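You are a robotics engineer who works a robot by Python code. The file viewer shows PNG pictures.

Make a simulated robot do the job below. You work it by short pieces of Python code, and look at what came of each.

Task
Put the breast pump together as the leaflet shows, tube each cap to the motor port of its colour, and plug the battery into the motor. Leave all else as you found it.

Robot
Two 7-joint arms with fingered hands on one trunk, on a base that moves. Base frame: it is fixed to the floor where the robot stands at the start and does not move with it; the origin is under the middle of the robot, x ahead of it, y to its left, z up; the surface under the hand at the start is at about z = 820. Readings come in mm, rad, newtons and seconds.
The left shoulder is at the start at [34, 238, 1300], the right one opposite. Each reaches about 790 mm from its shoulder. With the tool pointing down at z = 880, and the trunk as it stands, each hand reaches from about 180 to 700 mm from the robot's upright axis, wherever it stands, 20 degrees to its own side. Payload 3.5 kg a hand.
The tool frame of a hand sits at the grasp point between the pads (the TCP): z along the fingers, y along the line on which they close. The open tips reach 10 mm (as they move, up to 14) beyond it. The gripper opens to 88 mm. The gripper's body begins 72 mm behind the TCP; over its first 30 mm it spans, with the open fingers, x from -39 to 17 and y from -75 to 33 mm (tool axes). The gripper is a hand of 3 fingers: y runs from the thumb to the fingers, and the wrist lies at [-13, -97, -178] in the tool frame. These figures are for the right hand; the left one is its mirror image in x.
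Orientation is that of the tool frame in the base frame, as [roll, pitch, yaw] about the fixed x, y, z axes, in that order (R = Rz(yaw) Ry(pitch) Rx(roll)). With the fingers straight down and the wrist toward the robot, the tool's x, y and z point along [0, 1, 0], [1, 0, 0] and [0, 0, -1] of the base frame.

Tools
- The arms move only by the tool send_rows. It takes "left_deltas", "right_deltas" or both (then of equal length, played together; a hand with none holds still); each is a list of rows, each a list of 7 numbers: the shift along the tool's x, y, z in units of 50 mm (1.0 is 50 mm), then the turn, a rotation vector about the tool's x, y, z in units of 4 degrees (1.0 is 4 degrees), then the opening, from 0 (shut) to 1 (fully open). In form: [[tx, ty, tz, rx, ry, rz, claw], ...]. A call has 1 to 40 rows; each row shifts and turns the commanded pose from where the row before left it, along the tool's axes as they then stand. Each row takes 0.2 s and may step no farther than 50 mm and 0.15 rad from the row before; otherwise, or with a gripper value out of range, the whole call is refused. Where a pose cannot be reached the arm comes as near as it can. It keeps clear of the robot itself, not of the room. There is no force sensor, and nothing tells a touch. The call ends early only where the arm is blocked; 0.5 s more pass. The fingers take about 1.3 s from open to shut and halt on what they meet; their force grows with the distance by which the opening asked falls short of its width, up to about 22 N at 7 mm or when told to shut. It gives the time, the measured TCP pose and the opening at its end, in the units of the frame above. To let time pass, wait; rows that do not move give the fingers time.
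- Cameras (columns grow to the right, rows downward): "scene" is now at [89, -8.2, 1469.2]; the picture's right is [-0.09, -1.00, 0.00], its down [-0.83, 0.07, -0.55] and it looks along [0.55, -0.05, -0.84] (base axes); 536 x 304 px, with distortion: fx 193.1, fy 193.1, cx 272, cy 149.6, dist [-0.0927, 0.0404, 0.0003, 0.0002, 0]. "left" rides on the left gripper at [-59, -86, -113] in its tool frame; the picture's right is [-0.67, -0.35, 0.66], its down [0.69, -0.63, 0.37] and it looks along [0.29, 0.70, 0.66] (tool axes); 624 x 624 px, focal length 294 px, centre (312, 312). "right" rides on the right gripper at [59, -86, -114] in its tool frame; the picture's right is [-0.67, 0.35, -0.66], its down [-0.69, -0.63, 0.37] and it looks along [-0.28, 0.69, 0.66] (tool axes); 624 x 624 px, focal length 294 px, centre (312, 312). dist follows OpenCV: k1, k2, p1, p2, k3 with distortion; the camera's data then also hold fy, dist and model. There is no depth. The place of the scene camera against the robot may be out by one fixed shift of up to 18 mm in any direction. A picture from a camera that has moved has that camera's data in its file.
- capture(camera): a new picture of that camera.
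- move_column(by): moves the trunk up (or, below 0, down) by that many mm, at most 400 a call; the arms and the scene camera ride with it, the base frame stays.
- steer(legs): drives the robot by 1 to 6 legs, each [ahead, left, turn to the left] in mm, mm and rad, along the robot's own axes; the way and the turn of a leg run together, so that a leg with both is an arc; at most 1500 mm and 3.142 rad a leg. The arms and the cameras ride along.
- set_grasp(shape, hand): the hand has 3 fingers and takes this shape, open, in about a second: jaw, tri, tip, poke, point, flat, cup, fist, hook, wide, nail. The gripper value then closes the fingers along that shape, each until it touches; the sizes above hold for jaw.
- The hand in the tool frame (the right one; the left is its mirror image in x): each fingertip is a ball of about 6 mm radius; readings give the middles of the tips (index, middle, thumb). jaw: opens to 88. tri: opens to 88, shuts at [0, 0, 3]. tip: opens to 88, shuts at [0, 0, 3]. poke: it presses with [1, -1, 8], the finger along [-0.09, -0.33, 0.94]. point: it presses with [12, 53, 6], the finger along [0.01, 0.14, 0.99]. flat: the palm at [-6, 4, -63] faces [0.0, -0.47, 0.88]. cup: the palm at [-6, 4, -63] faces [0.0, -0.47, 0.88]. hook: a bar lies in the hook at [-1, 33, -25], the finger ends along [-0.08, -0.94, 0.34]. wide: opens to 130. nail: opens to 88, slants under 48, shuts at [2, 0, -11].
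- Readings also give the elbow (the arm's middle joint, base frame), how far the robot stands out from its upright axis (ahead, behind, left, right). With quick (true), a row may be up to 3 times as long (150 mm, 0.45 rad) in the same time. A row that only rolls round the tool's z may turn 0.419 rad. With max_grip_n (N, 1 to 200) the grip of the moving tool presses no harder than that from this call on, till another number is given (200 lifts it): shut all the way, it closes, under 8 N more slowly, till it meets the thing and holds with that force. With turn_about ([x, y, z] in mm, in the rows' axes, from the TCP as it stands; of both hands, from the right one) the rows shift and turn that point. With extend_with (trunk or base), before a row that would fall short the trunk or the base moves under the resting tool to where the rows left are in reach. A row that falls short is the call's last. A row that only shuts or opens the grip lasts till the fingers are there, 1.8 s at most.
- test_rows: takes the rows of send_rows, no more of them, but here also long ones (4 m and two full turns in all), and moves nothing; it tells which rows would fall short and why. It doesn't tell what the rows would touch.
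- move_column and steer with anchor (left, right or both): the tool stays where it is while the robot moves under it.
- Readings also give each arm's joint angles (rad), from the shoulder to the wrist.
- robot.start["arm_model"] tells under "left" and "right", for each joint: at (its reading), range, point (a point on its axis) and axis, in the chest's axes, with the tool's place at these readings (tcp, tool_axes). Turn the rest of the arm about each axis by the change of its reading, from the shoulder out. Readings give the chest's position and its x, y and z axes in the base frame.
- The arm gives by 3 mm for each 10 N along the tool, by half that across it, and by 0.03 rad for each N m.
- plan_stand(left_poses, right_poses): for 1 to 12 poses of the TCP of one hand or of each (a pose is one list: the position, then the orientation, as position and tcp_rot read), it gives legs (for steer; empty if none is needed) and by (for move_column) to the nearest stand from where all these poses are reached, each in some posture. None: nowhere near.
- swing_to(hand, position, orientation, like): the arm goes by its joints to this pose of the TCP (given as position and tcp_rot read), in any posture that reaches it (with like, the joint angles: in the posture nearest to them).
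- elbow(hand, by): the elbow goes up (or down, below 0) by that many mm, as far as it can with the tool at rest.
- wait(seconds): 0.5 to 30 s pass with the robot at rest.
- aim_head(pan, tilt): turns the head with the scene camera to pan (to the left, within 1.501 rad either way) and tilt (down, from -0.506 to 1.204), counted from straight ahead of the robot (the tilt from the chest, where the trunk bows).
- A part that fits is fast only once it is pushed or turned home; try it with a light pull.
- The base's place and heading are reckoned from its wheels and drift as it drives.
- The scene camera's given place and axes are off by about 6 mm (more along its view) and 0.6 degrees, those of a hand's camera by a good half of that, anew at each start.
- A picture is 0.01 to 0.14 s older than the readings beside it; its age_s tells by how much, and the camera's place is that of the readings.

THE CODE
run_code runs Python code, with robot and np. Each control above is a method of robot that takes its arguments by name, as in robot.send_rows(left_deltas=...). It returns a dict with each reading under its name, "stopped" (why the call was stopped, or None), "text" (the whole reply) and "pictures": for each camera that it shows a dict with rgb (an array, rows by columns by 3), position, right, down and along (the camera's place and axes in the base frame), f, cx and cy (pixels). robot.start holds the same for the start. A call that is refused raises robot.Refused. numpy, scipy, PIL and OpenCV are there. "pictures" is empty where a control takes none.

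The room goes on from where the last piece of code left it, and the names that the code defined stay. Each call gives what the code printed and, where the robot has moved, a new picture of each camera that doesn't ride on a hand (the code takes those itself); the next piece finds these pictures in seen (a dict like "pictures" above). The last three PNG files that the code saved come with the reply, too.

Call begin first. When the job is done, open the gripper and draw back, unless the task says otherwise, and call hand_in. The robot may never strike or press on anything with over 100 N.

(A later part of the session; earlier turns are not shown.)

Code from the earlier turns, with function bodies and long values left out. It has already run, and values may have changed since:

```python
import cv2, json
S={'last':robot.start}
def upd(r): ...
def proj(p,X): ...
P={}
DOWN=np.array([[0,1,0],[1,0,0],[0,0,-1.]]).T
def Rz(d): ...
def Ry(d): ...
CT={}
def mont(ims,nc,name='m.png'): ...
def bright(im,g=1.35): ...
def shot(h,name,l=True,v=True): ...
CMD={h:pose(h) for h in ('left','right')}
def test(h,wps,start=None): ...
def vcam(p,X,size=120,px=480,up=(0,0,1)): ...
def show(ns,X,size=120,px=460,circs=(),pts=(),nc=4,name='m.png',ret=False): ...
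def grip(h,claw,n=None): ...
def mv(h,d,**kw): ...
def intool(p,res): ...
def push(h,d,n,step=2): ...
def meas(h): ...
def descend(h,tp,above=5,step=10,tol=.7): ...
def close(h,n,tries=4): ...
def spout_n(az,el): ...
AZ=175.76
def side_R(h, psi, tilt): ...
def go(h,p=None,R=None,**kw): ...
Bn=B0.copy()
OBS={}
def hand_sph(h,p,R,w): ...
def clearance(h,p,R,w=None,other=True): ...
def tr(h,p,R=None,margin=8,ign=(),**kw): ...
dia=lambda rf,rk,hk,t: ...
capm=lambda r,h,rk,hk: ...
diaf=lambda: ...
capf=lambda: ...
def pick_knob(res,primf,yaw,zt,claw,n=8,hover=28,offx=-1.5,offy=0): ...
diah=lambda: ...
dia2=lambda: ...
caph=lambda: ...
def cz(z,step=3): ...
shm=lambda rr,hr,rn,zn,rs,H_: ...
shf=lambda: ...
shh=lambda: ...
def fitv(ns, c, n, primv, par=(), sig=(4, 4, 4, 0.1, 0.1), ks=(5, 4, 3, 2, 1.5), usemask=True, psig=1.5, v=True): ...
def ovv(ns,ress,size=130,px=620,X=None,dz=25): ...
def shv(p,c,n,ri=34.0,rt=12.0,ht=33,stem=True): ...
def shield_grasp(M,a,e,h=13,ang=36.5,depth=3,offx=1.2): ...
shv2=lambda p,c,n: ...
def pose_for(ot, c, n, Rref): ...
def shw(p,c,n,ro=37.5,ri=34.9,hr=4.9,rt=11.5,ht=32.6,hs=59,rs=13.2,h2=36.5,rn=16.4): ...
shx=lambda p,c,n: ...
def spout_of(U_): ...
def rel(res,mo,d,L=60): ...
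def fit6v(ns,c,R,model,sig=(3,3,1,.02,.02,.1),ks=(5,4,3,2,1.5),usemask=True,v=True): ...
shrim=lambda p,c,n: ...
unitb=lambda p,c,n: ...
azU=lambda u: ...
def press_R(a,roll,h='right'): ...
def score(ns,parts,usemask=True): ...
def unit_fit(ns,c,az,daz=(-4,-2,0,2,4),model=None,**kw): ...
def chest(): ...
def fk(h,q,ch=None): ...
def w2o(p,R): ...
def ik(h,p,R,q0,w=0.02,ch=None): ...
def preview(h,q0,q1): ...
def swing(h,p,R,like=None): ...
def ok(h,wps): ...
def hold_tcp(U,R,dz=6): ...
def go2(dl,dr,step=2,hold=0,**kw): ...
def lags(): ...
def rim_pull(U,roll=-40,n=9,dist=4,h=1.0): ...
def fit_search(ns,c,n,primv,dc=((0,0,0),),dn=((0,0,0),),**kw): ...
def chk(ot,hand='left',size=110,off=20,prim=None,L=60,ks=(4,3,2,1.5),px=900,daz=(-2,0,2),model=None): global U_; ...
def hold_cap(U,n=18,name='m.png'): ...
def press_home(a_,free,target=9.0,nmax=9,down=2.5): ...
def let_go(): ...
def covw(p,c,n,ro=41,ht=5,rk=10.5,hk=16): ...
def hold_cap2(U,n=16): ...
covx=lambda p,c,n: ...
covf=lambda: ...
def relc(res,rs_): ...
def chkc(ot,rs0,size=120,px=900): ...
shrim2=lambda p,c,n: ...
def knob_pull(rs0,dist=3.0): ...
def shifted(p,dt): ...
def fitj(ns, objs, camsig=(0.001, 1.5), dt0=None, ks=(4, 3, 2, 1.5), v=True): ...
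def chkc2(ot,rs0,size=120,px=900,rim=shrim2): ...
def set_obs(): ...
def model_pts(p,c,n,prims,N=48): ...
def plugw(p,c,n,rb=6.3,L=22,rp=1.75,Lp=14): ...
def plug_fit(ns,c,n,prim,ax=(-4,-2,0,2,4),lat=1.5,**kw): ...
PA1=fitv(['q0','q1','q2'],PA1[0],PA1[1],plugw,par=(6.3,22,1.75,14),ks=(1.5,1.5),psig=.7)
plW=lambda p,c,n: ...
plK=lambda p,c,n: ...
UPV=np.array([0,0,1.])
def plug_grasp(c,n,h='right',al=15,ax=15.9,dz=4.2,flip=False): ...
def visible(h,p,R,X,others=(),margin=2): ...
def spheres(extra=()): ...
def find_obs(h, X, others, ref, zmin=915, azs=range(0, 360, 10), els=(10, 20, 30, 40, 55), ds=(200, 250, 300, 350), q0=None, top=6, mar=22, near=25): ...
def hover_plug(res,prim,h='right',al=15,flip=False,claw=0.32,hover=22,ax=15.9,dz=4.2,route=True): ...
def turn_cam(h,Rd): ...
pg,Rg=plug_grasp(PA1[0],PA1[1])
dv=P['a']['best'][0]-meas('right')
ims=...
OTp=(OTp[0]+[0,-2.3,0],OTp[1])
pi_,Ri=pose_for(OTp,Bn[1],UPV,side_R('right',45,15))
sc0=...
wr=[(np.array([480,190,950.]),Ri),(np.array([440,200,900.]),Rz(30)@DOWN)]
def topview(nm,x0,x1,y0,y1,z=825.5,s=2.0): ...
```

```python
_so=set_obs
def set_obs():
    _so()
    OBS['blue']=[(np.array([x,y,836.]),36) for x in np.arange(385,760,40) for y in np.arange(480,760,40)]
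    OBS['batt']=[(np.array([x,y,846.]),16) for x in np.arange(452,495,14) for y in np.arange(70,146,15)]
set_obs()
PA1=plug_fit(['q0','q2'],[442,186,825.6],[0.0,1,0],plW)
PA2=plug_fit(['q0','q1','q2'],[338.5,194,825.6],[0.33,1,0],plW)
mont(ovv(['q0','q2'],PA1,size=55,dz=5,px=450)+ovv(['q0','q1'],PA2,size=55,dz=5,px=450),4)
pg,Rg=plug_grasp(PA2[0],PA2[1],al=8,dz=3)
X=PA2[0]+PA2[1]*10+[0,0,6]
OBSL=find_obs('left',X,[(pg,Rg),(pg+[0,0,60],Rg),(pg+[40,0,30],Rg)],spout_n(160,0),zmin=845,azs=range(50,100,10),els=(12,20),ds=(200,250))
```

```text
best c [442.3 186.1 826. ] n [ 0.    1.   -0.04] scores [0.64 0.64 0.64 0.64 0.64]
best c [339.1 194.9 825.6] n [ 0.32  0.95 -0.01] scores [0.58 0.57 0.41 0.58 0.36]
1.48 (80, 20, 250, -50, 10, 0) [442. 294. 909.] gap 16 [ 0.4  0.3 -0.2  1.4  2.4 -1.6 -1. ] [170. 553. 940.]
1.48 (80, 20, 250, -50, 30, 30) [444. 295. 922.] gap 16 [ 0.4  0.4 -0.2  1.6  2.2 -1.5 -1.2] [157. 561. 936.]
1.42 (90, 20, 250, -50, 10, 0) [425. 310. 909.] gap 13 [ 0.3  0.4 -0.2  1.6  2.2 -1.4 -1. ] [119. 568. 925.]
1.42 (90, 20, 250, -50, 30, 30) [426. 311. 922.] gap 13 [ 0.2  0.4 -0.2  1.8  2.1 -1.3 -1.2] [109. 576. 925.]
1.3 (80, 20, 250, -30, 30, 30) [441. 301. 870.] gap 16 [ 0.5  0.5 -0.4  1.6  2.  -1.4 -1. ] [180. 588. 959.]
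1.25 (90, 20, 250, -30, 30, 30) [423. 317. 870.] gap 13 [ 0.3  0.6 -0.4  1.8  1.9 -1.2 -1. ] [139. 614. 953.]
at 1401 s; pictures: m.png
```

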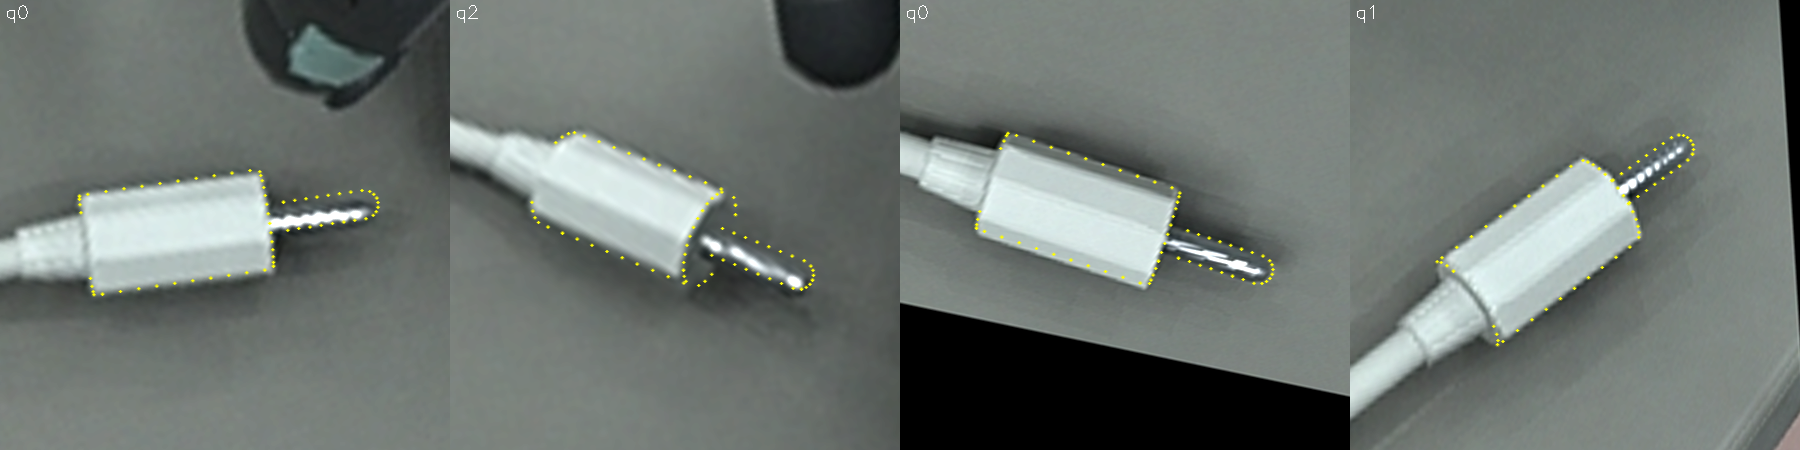

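```python
po,Ro=OBSL[0]
wl=[(np.array([520,470,985.]),CMD['left'][1]),(np.array([440,380,985.]),Ro),(po+[0,15,10],Ro)]
a=ok('left',wl);b=ok('right',[(pg+[0,0,55],Rg),(pg-[0,0,3],Rg)])
if a and b:
    for w in wl: tr('left',*w,q=True)
    tr('right',pg+[0,0,55],Rg,claw=0.32,q=True)
    go('right',pg+[0,0,12],Rg,step=20,q=True)
    p=shot('right','a');r=fitv(['a'],PA2[0],PA2[1],plW,sig=(2,2,.01,.02,.02),ks=(3,2,1.5),usemask=True);e=(p['best'][0]+meas('right'))/2-CMD['right'][0];print('e',np.round(e,1),'best-meas',np.round(p['best'][0]-meas('right'),1))
    go('right',pg+[0,0,4]-e,step=4,q=True)
    push('right',[0,0,-1],4,step=1.5)
    shot('right','b0',v=False);shot('left','l0');print(S['last']['right_fingertips'],P['b0']['best'][0]-pg)
    mont(ovv(['a','b0','l0'],PA2,size=70,dz=10),3)
```

```text
4 rows: every row is in reach
4 rows: every row is in reach
loc 58 dt [-0.48 -0.04  0.18] dr [-0.04 -0.03 -0.02] rms 0.031
fitv c [338.8 192.8 825.6] n [ 0.32  0.95 -0.01] par [] med 0.3 27
e [-0.2  0.5 -1.6] best-meas [-0.6  0.2 -0.6]
[345.4 210.1 830.8] lag -1.9 e [ 1.1  0.7 -1.9] w 28.2
[345.8 210.5 831. ] lag -0.2 e [ 1.4  1.1 -0.2] w 28.2
[345.8 210.9 830.6] lag 1.0 e [1.5 1.5 1. ] w 28.3
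[345.7 210.1 830.8] lag 2.6 e [1.4 0.7 2.6] w 28.6
loc 25 dt [-0.03  0.1   0.35] dr [-0.07 -0.06  0.04] rms 0.074
[[5.1, 19.9, 2.5], [-9.0, 19.6, 3.0], [-0.1, -21.2, 3.7]] [ 0.97 -0.14  1.06]
at 1413 s; pictures: scene, m.png
```

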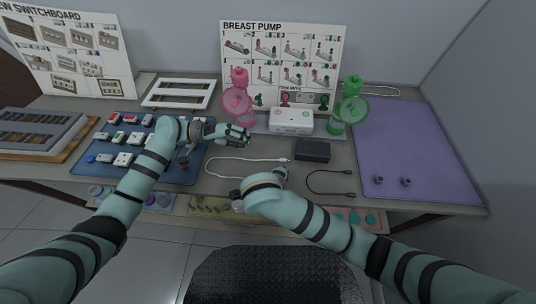

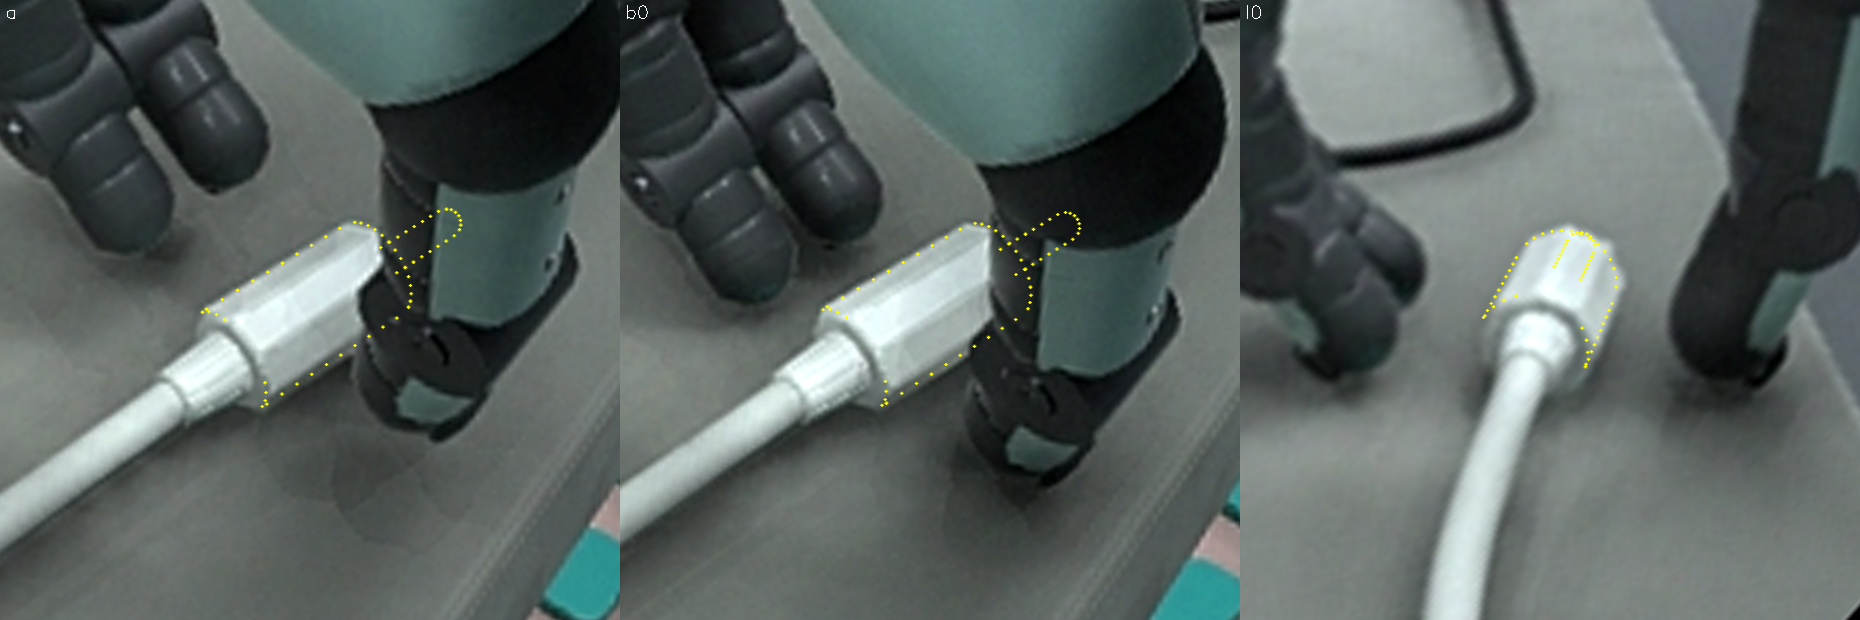

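```python
mv('right',[0,0,2.8],q=True)
grip('right',0,10)
shot('right','b1',v=False);shot('left','l1',v=False)
mv('right',[0,0,12],step=6)
shot('right','b2',v=False);shot('left','l2',v=False);print(S['last']['right_fingertips'])
mv('right',[25,0,10],step=8)
upd(robot.wait(seconds=2))
shot('right','b3',v=False);shot('left','l3',v=False);print(S['last']['right_fingertips'])
ims=[];ims2=[]
for a,b in (('b1','l1'),('b2','l2'),('b3','l3')):
    t,R=P[a]['best'];X=t+R@np.array([-2,0,3.])
    ims+=show([a],X,size=55,px=620,ret=True);ims2+=show([b],X,size=55,px=620,ret=True)
mont(ims+ims2,3)
```

```text
grip right 7.2 [[3.7, 9.2, 3.5], [-8.9, 8.7, 3.4], [-0.6, -10.7, 1.8]] None
right [343.9 209.  841.2] err [-0.4 -0.4 -1.8] [-0.1  0.  -0. ] w 7.1 elb [142.6, 11.9, 914.4] t 1416.3
[[3.7, 9.2, 3.5], [-8.9, 8.7, 3.4], [-0.6, -10.7, 1.8]]
right [370.1 207.9 851.1] err [ 0.8 -1.5 -1.9] [-0.2  0.  -0. ] w 7.1 elb [162.7, 15.3, 919.5] t 1417.6
[[3.7, 9.2, 3.5], [-9.9, 7.8, 2.9], [-0.6, -10.7, 1.8]]
at 1420 s; pictures: scene, m.png
```

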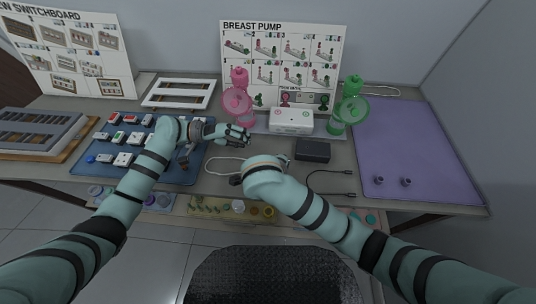

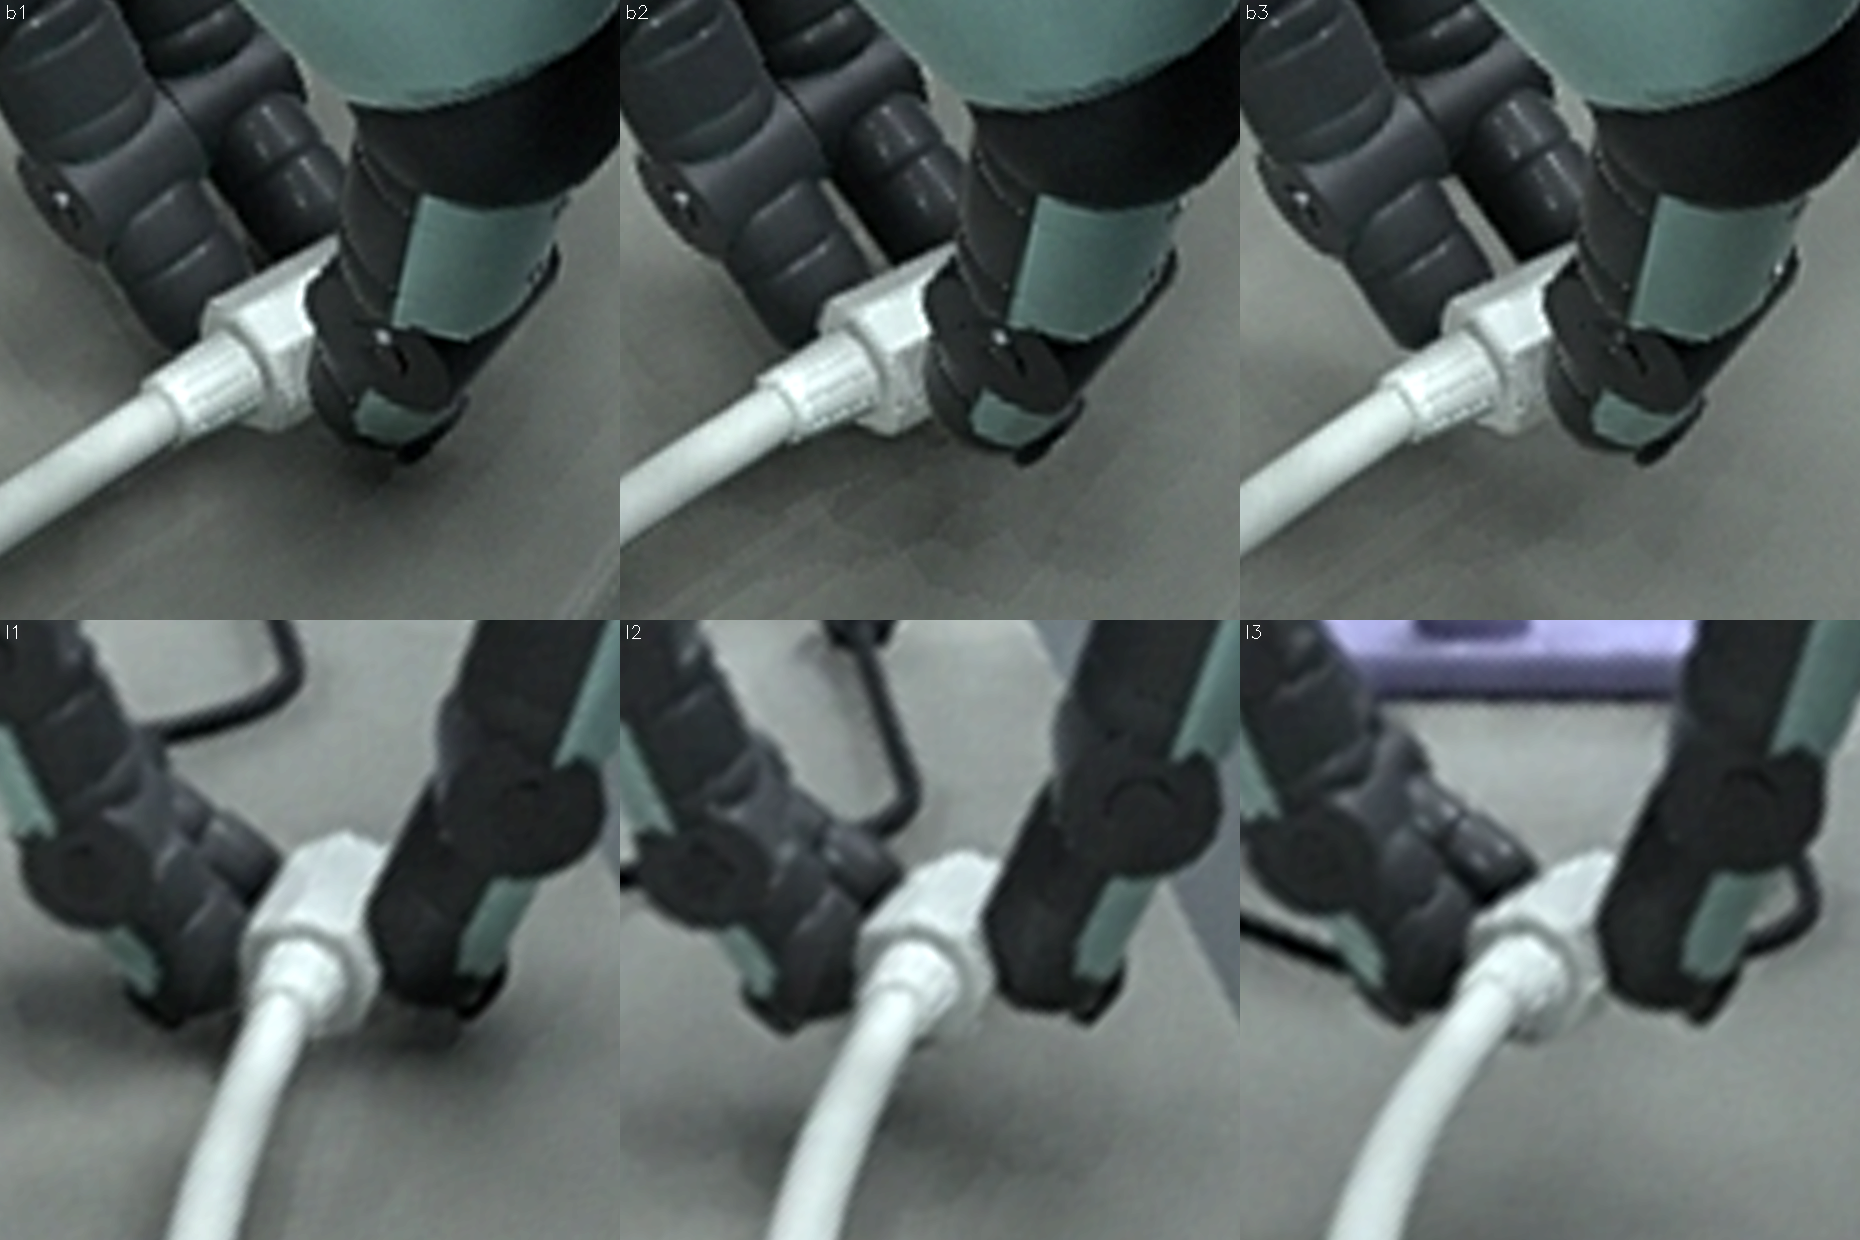

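```python
OTp=(Rg.T@(PA2[0]-pg)+[0,-0.8,1.2],Rg.T@PA2[1])
R0_=CMD['right'][1];ycl=R0_[:,1].copy()
def pitch(R,deg): return R@Ry(deg)
print((pitch(R0_,30)@OTp[1]))
wps=[(np.array([385,210,z]),pitch(R0_,a)) for z,a in ((862,-25),(872,-50),(880,-72))]
print([np.round(w[1]@OTp[1],2) for w in wps])
```

```text
[0.27 0.82 0.49]
[array([ 0.29,  0.86, -0.43]), array([ 0.2 ,  0.61, -0.77]), array([ 0.1 ,  0.29, -0.95])]
at 1420 s; pictures: none, as the robot has not moved
```

```python
wps=[(np.array([385,210,z]),pitch(R0_,a)) for z,a in ((862,28),(872,56),(880,82))]
print([np.round(w[1]@OTp[1],2) for w in wps])
ims=[];ims2=[]
if ok('right',wps):
    for i,w in enumerate(wps):
        tr('right',*w,rstep=6,q=True,margin=5);print(S['last']['clock'],S['last']['right_fingertips'],S['last']['right_elbow'])
        a,b='b%d'%(4+i),'l%d'%(4+i);shot('right',a,l=False);shot('left',b,l=False)
        t,R=P[a]['best'];X=t+R@np.array([-2,0,3.])
        ims.append(vcam(P[a],X,55,620,up=-R[:,2])['rgb']);ims2+=show([b],X+[0,10,0],size=130,px=620,ret=True)
        if S['last']['right_width']<3: break
    mont(ims+ims2,len(ims))
```

```text
[array([0.28, 0.84, 0.46]), array([0.18, 0.54, 0.83]), array([0.05, 0.14, 0.99])]
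3 rows: every row is in reach
1421.1 [[3.7, 9.2, 3.5], [-9.9, 7.8, 2.9], [-0.6, -10.7, 1.8]] [181.5, -91.5, 943.5]
1422.6 [[3.7, 9.2, 3.5], [-9.9, 7.8, 2.9], [-0.6, -10.7, 1.8]] [150.7, -161.9, 956.5]
1424.4 [[3.7, 9.2, 3.5], [-9.9, 7.8, 2.9], [-1.0, -10.6, 2.4]] [68.4, -153.8, 936.1]
at 1425 s; pictures: scene, m.png
```

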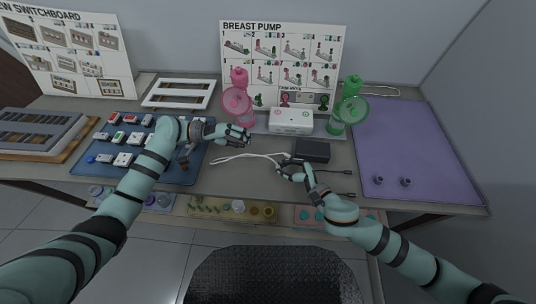

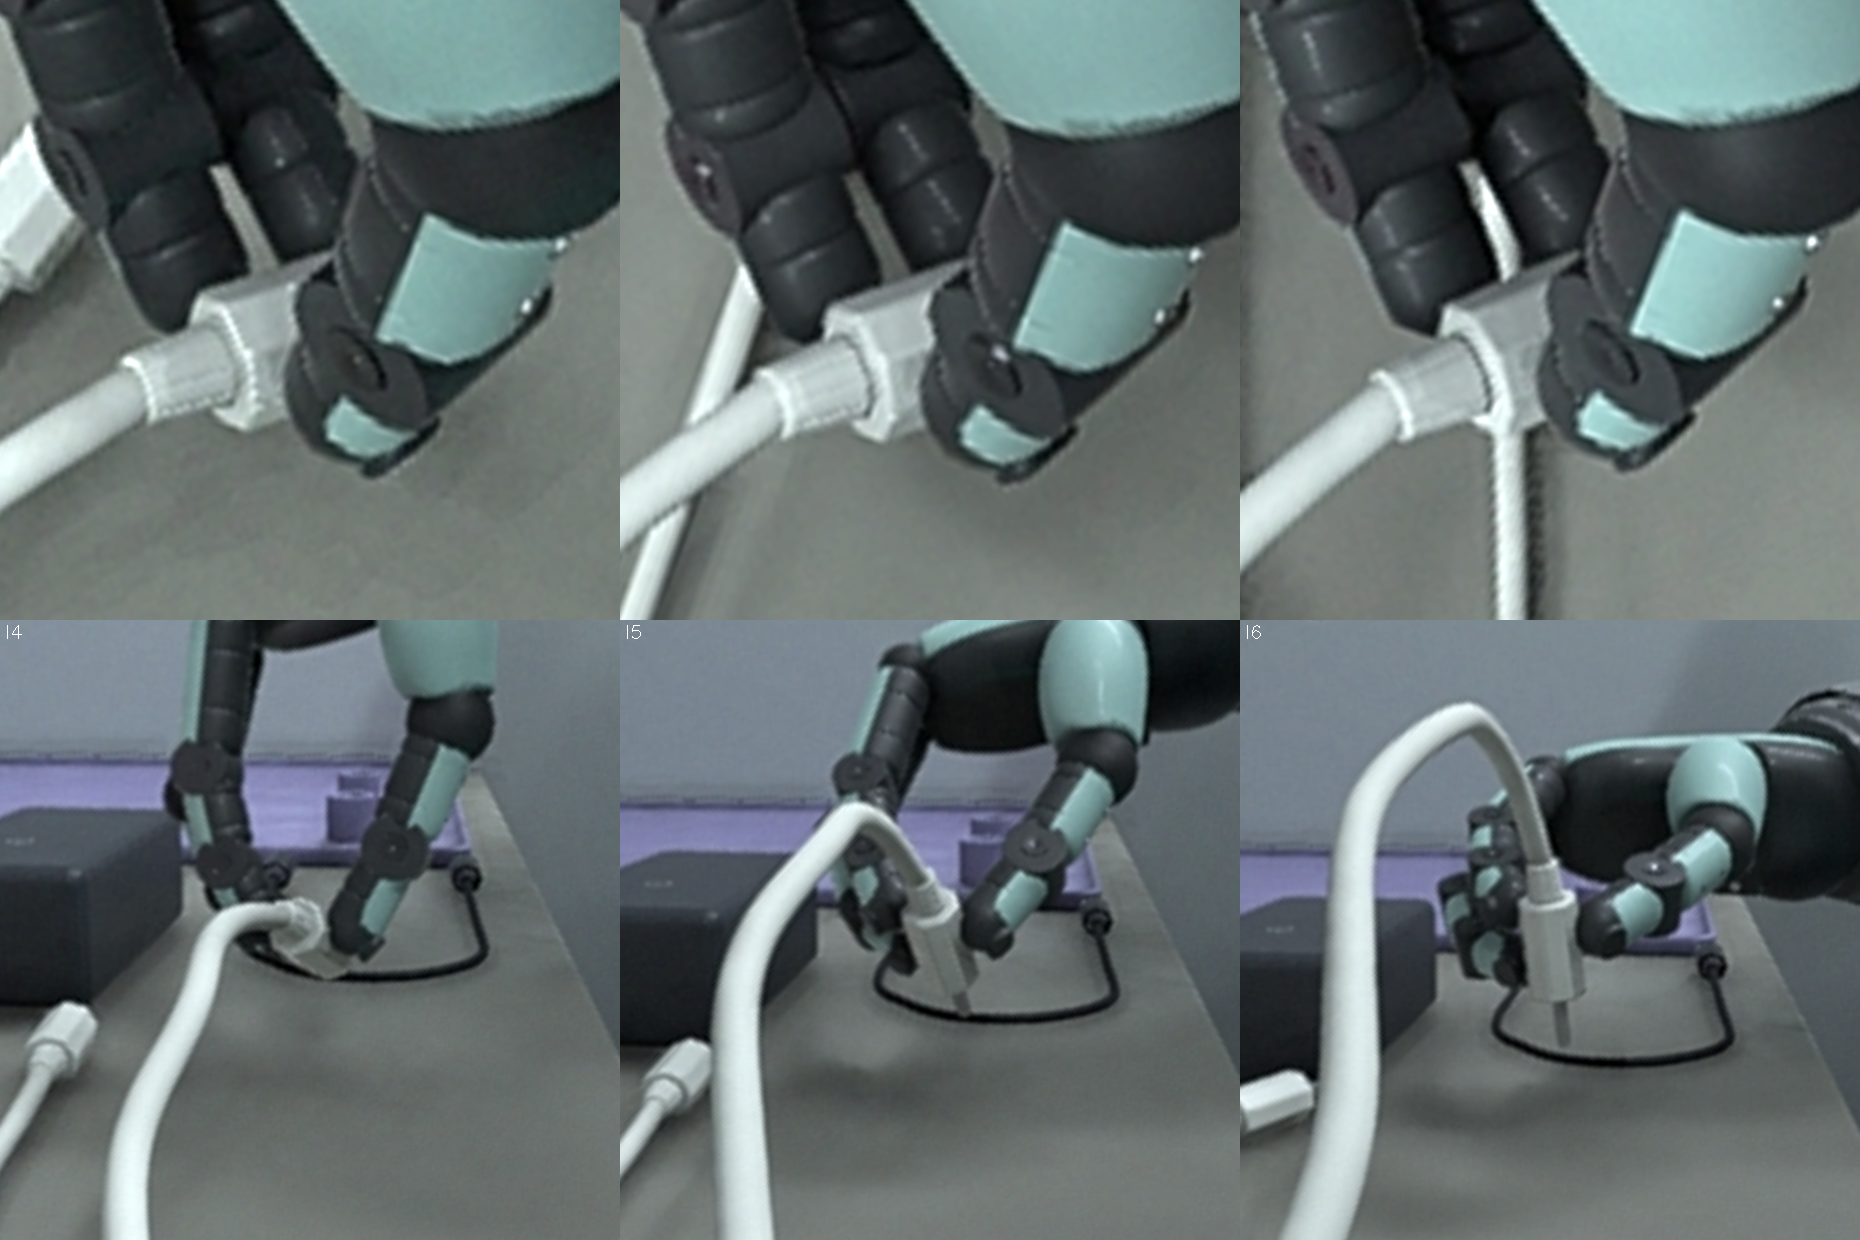

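```python
shot('right','r');shot('left','l')
t,R=P['r']['best']
def plrear(p,c,n): # own camera: only the rear end and the strain relief show
    return [('c',22,6.15,[(-100,100)]),('c',22,6.15,[(140,220)]),('s',24,30,3.3,4),('c',30.3,3.0,[(-60,60)])]
plV=lambda own,prim:(lambda p,c,n:plrear(p,c,n) if p['hand']==own else prim(p,c,n))
res=plug_fit(['l'],t+R@OTp[0],R@OTp[1],plW,usemask=False);print(intool(P['r'],res),OTp)
mont(ovv(['l','r'],res,size=55,dz=8,px=700),2)
for psi in (10,25,40):
    pi_,Ri=pose_for(OTp,Bn[0],UPV,side_R('right',psi,8))
    print(psi,np.round(pi_),{k:round(v) for k,v in clearance('right',pi_,Ri,w=8,other=False).items()},{k:round(v) for k,v in clearance('right',pi_+[0,0,30],Ri,w=8,other=False).items()})
    test('right',[(np.array([420,180,930.]),side_R('right',55,8)),(np.array([500,140,930.]),Ri),(pi_+[0,0,30],Ri),(pi_,Ri)])
```

```text
loc 139 dt [ 0.23 -0.12 -0.99] dr [-0.   0.2  0. ] rms 0.031
loc 24 dt [-0.71  0.16  0.54] dr [-0.15 -0.1  -0.06] rms 0.045
best c [384.6 211.8 862.6] n [0.1  0.28 0.95] scores [0.42 0.4  0.53 0.57 0.39]
(array([-15.1 ,  -0.96,   7.33]), array([1.  , 0.01, 0.02])) (array([-15.33,  -0.8 ,   6.38]), array([ 0.99,  0.  , -0.13]))
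10 [588. 117. 897.] {'g': 38, 'p': 94, 'motor': 0, 'blue': 219, 'batt': 2, 'table': 35, 'wall': 486, 'leaf': 81, 'back': 251} {'g': 38, 'p': 93, 'motor': 29, 'blue': 228, 'batt': 32, 'table': 65, 'wall': 486, 'leaf': 96, 'back': 251}
5 rows: right hand would fall short: row 3, 4, 5 (row 3: the arm would meet the robot's body; short by 9.0 mm and 0.087 rad; another posture of the arm reaches the last pose; with extend_with the robot looks for a place from which the rows are in reach)
25 [589. 116. 897.] {'g': 22, 'p': 130, 'motor': 0, 'blue': 271, 'batt': 2, 'table': 35, 'wall': 467, 'leaf': 78, 'back': 248} {'g': 22, 'p': 129, 'motor': 29, 'blue': 278, 'batt': 32, 'table': 65, 'wall': 467, 'leaf': 93, 'back': 248}
5 rows: every row is in reach
40 [589. 115. 897.] {'g': 3, 'p': 165, 'motor': 0, 'blue': 316, 'batt': 2, 'table': 35, 'wall': 436, 'leaf': 76, 'back': 245} {'g': 3, 'p': 164, 'motor': 29, 'blue': 323, 'batt': 31, 'table': 65, 'wall': 436, 'leaf': 91, 'back': 245}
4 rows: every row is in reach
at 1425 s; pictures: scene, m.png
```

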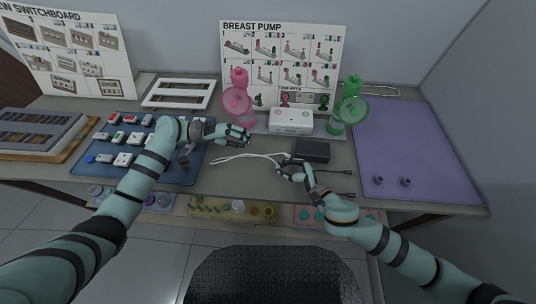

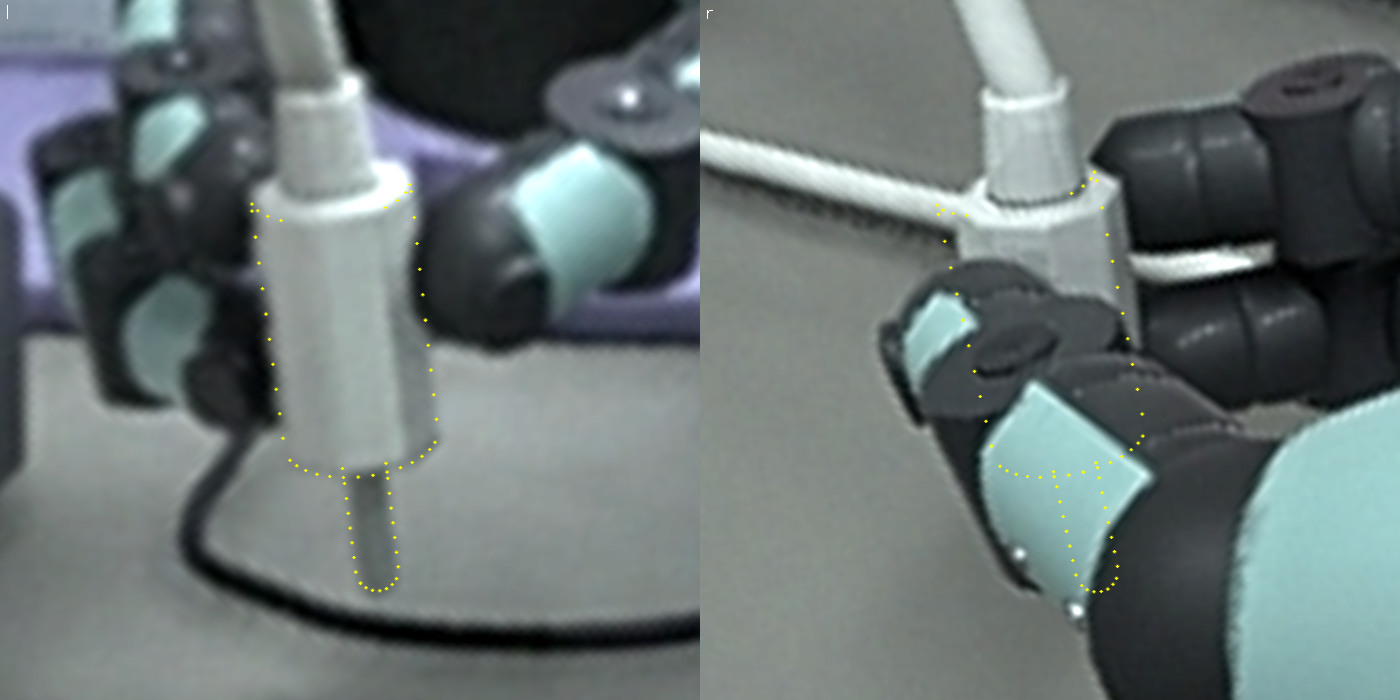

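```python
OTp=(np.array([-15.2,-1.0,7.0]),np.array([0.997,0.01,-0.075]))
pi_,Ri=pose_for(OTp,Bn[0],UPV,side_R('right',23,6))
def polysph(pts,r=15,step=15):
    out=[]
    for a,b in zip(pts[:-1],pts[1:]):
        a=np.array(a,float);b=np.array(b,float);out+=[(a+(b-a)*s,r) for s in np.linspace(0,1,int(np.linalg.norm(b-a)/step)+2)]
    return out
_sph=spheres
def spheres(extra=()):
    L=[s for k,v in OBS.items() if k not in('motor','tube') for s in v]+list(extra)
    return np.array([a for a,b in L]),np.array([b for a,b in L])
OBS['tube']=polysph([(592,118,950),(575,150,995),(520,230,930),(450,320,840)])+polysph([(470,160,950),(460,200,995),(440,290,920),(420,380,840)])
ref=pi_+Ri@CT['right'][0]-Bn[0];ref/=np.linalg.norm(ref)
OBSL=find_obs('left',Bn[0]+[0,0,4],[(pi_+[0,0,16],Ri),(pi_,Ri),(np.array([500,140,930.]),Ri),(np.array([420,180,930.]),side_R('right',55,8))],ref,zmin=880,azs=range(80,200,10),els=(10,15,20,27),ds=(220,260,300,350,400),mar=15,top=8)
del OBS['tube']
```

```text
1.27 (100, 15, 300, -30, 30, 0) [671. 342. 907.] gap 13 [ 0.9  0.4 -0.4  0.9  1.8 -0.8 -0.8] [ 285.  541. 1031.]
1.08 (100, 15, 350, -30, 30, 0) [662. 389. 920.] gap 13 [ 0.8  0.5 -0.3  1.   1.8 -0.9 -0.8] [ 273.  572. 1030.]
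0.99 (110, 15, 350, -30, 30, 0) [614. 397. 920.] gap 11 [ 0.6  0.4 -0.1  1.4  1.3 -1.  -0.4] [209. 557. 963.]
0.98 (100, 10, 400, -30, 30, 0) [653. 444. 898.] gap 13 [ 0.8  0.6 -0.3  0.9  2.  -1.  -0.9] [ 261.  591. 1029.]
0.95 (100, 15, 400, -30, 30, 0) [654. 437. 933.] gap 13 [ 0.8  0.6 -0.3  1.   1.9 -1.  -0.8] [ 262.  598. 1035.]
0.9 (110, 10, 400, -30, 30, 0) [595. 450. 898.] gap 19 [ 0.5  0.5 -0.1  1.4  1.5 -1.  -0.5] [184. 594. 963.]
0.87 (120, 15, 350, -70, -10, 30) [ 480.  281. 1034.] gap 16 [ 0.5  0.3 -0.1  1.5  2.5 -1.5 -1.3] [194. 538. 947.]
0.87 (110, 15, 400, -70, -10, 30) [ 493.  343. 1046.] gap 11 [ 0.7  0.4 -0.1  1.3  2.8 -1.8 -1.2] [232. 572. 987.]
at 1425 s; pictures: none, as the robot has not moved
```

```python
po,Ro=OBSL[2]
wl=[(np.array([440,400,990.]),CMD['left'][1]),(np.array([500,470,985.]),Ro),(po+[0,40,15],Ro),(po,Ro)]
wr=[(np.array([420,185,925.]),side_R('right',50,8)),(np.array([500,150,930.]),Ri),(pi_+[0,0,30],Ri)]
if ok('left',wl) and ok('right',wr+[(pi_,Ri)]):
    for w in wl: tr('left',*w,q=True,step=48,rstep=8)
    for w in wr:
        tr('right',*w,q=True,rstep=6,step=35);print(S['last']['clock'],S['last']['right_fingertips'],S['last']['right_elbow'])
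        if S['last']['right_width']<3: raise RuntimeError('lost')
    shot('right','r');shot('left','l')
    t,R=P['r']['best'];c0,n0=t+R@OTp[0],R@OTp[1]
    mont([bright(P[n]['rgb'],1.2) for n in ('r','l')],2,'a.png')
    mont(ovv(['r','l'],(c0,n0,lambda p:plV('right',plW)(p,c0,n0)),size=80,dz=0,px=800),2)
```

```text
5 rows: every row is in reach
4 rows: right hand would fall short: row 4 (row 4: the arm would meet the robot's body; short by 10.0 mm and 0.0 rad; another posture of the arm reaches the last pose; with extend_with the robot looks for a place from which the rows are in reach)
at 1425 s; pictures: scene
```

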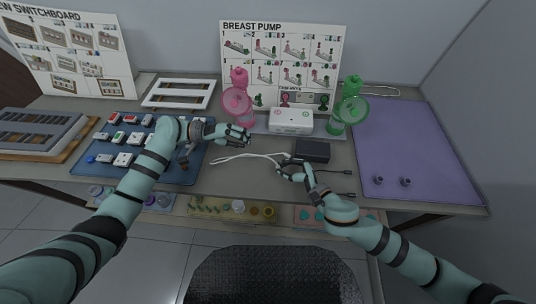

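```python
for psi in (26,29,32):
    pi_,Ri=pose_for(OTp,Bn[0],UPV,side_R('right',psi,6))
    wr=[(np.array([420,185,925.]),side_R('right',50,8)),(np.array([500,150,930.]),Ri),(pi_+[0,0,30],Ri)]
    print(psi,{k:round(v) for k,v in clearance('right',pi_,Ri,w=8,other=False).items()})
    test('right',wr+[(pi_,Ri),(pi_+[0,0,-6],Ri)])
```

```text
26 {'g': 21, 'p': 137, 'motor': 0, 'blue': 273, 'batt': -5, 'table': 23, 'wall': 465, 'leaf': 79, 'back': 249}
5 rows: right hand would fall short: row 5 (row 5: the arm would meet the robot's body; short by 4.0 mm and 0.0 rad; another posture of the arm reaches the last pose; with extend_with the robot looks for a place from which the rows are in reach)
29 {'g': 18, 'p': 144, 'motor': 0, 'blue': 284, 'batt': -6, 'table': 23, 'wall': 461, 'leaf': 78, 'back': 249}
5 rows: every row is in reach
32 {'g': 16, 'p': 151, 'motor': 0, 'blue': 294, 'batt': -5, 'table': 23, 'wall': 458, 'leaf': 78, 'back': 248}
5 rows: every row is in reach
at 1425 s; pictures: scene
```

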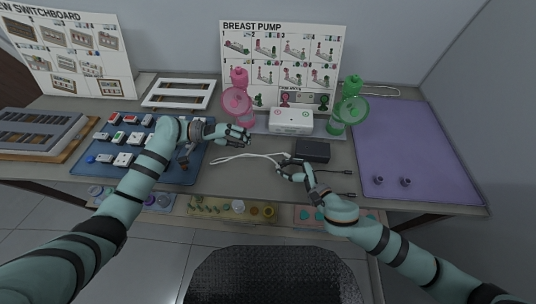

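```python
pi_,Ri=pose_for(OTp,Bn[0],UPV,side_R('right',31,6))
wr=[(np.array([420,185,925.]),side_R('right',50,8)),(np.array([500,150,930.]),Ri),(pi_+[0,0,30],Ri)]
if ok('left',wl) and ok('right',wr+[(pi_,Ri)]):
    for w in wl: tr('left',*w,q=True,step=48,rstep=8)
    for w in wr:
        tr('right',*w,q=True,rstep=6,step=35);print(S['last']['clock'],S['last']['right_fingertips'],S['last']['right_elbow'])
        if S['last']['right_width']<3: raise RuntimeError('lost')
    shot('right','r');shot('left','l')
    t,R=P['r']['best'];c0,n0=t+R@OTp[0],R@OTp[1]
    mont([bright(P[n]['rgb'],1.2) for n in ('r','l')],2,'a.png')
    mont(ovv(['r','l'],(c0,n0,lambda p:plV('right',plW)(p,c0,n0)),size=80,dz=0,px=800),2)
```

```text
5 rows: every row is in reach
4 rows: every row is in reach
1432.4 [[5.2, 2.8, 4.1], [-9.6, 2.3, 2.3], [-1.5, -3.7, 3.8]] [4.5, -69.3, 904.1]
Traceback (most recent call last):
  File "code205", line 7, in <module>
    if S['last']['right_width']<3: raise RuntimeError('lost')
                                   ^^^^^^^^^^^^^^^^^^^^^^^^^^
RuntimeError: lost
at 1432 s; pictures: scene
```

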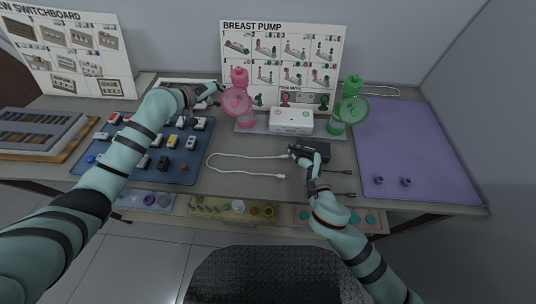

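```python
wr=[(np.array([450,190,915.]),Rz(30)@DOWN)]
if ok('right',wr):
    for w in wr: tr('right',*w,claw=0.4,q=True)
shot('right','q0')
tr('right',[450,270,890],Rz(15)@Ry(-5)@DOWN,q=True);shot('right','q1')
tr('right',[500,150,960],Rz(10)@Ry(-25)@DOWN,q=True);shot('right','q2');shot('left','l')
mont([topview(n,300,520,120,480,s=2.4) for n in ('q0','q1')],2,'a.png')
mont([topview(n,500,650,60,280,z=881.4,s=4) for n in ('q2','l')],2)
```

```text
4 rows: every row is in reach
loc 71 dt [-1.65  0.7   0.58] dr [-0.03 -0.07  0.02] rms 0.031
loc 36 dt [-0.11  0.66  0.32] dr [ 0.01 -0.04  0.03] rms 0.024
loc 90 dt [-0.28 -0.02  1.04] dr [ 0.03 -0.01 -0.07] rms 0.027
loc 50 dt [-0.78 -0.4  -0.18] dr [0.17 0.   0.01] rms 0.039
at 1441 s; pictures: scene, a.png, m.png
```

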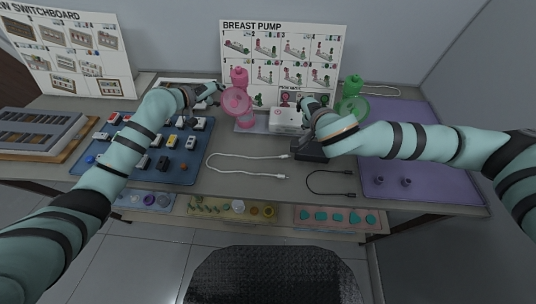

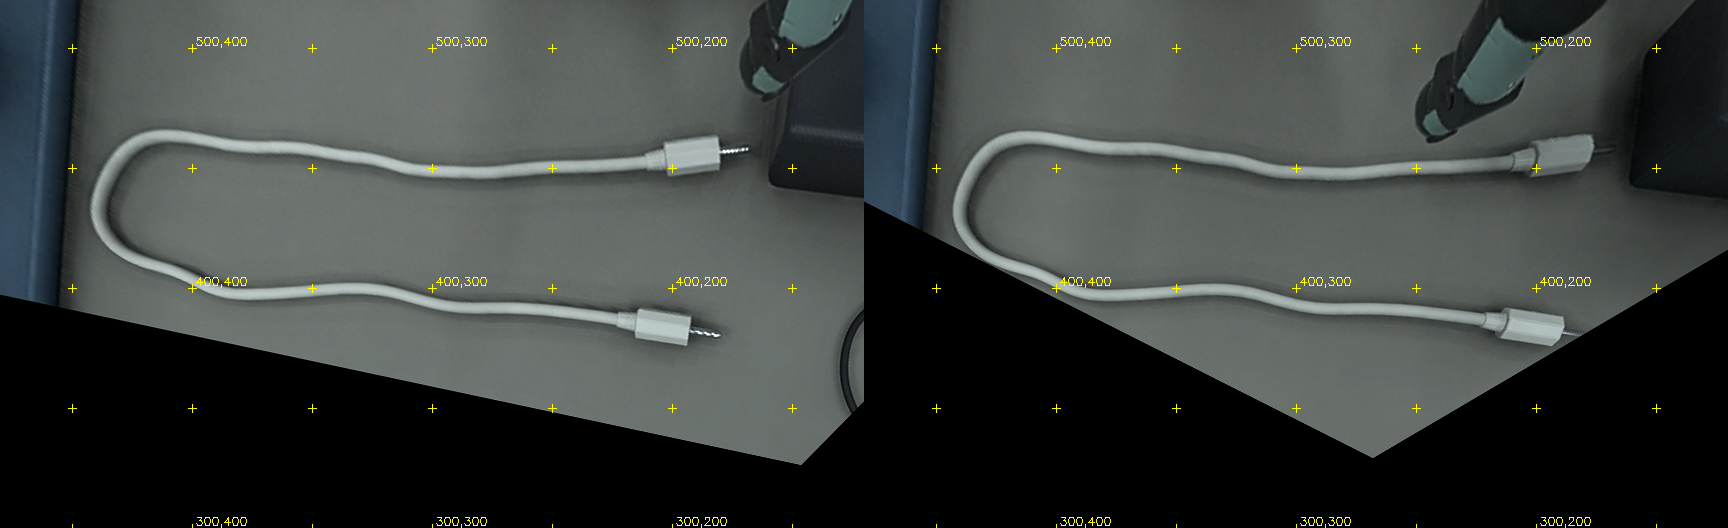

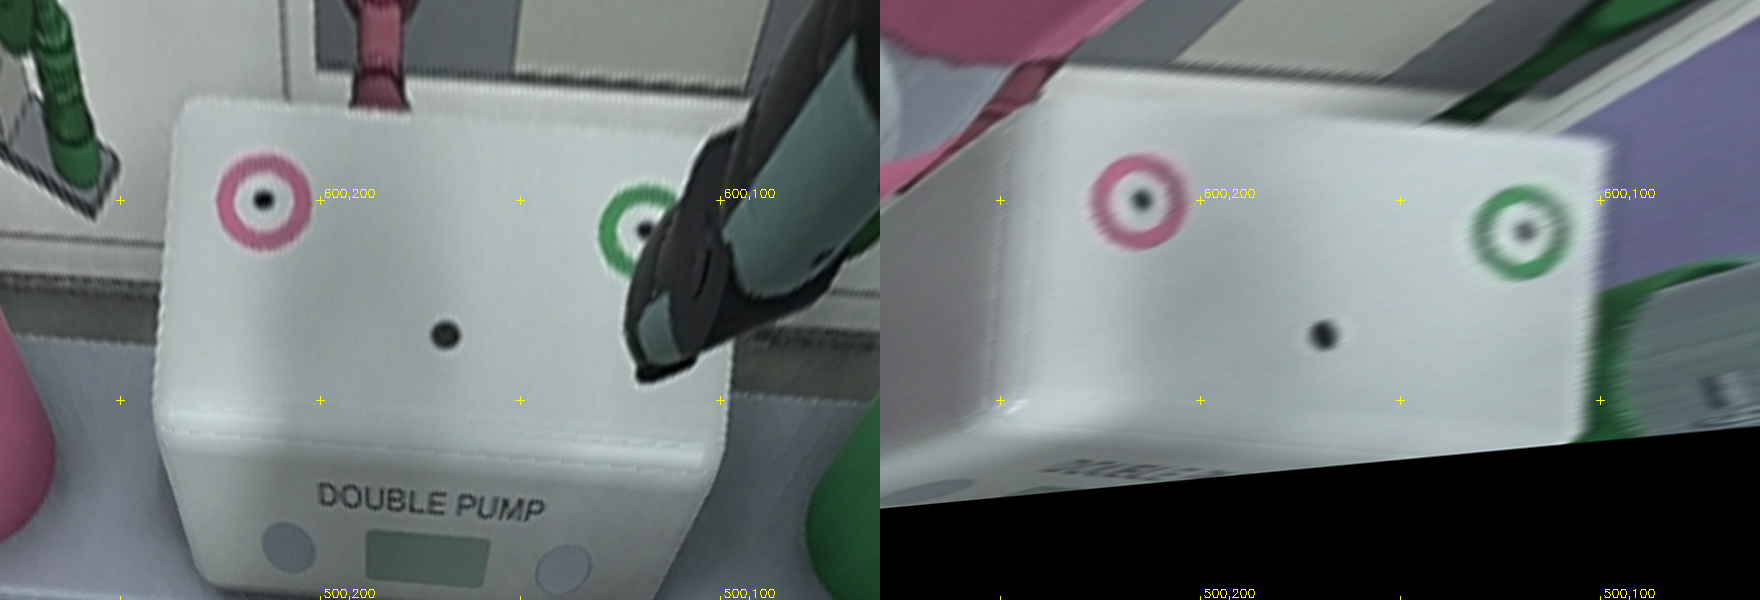

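```python
uE=spout_n(AZ-90,0);vF=spout_n(AZ,0)
def faceview(nm,dist,s=6):
    us=np.arange(75,-75,-1/s);zs=np.arange(890,825,-1/s);ZZ,UU=np.meshgrid(zs,us,indexing='ij')
    o=Bn[2]*[1,1,0]+vF*dist;X=o+UU.reshape(-1,1)*uE+ZZ.reshape(-1,1)*UPV;p=P[nm];m=proj(p,X).astype(np.float32)
    return bright(cv2.remap(p['rgb'],m[:,0].reshape(ZZ.shape),m[:,1].reshape(ZZ.shape),cv2.INTER_CUBIC),1.3)
def hp(im):
    g=im.astype(np.float32).mean(2);return (cv2.GaussianBlur(g,(0,0),2)-cv2.GaussianBlur(g,(0,0),12))[100:290,180:640]
for dist in np.arange(20,30,1.0):
    a=hp(faceview('q2',dist));print(dist,[round(float(np.corrcoef(a.ravel(),hp(faceview(n,dist)).ravel())[0,1]),2) for n in ('q0','q1','r')])
mont([faceview(n,24) for n in ('q2','q0','q1','r')],2)
PA1=plug_fit(['q0','q1'],[457,180.5,825.6],[-0.1,1,0],plW)
mont(ovv(['q0','q1'],PA1,size=55,dz=5,px=450),2,'a.png')
```

```text
20.0 [0.14, -0.01, -0.07]
21.0 [0.15, -0.02, -0.07]
22.0 [0.16, -0.02, 0.0]
23.0 [0.17, 0.08, 0.28]
24.0 [0.17, 0.28, 0.71]
25.0 [0.18, 0.44, 0.93]
26.0 [0.18, 0.41, 0.75]
27.0 [0.18, 0.22, 0.37]
28.0 [0.18, 0.06, 0.11]
29.0 [0.17, 0.0, 0.05]
best c [455.8 181.9 826. ] n [-0.18  0.97  0.13] scores [0.59 0.59 0.59 0.42 0.6 ]
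at 1441 s; pictures: m.png, a.png
```

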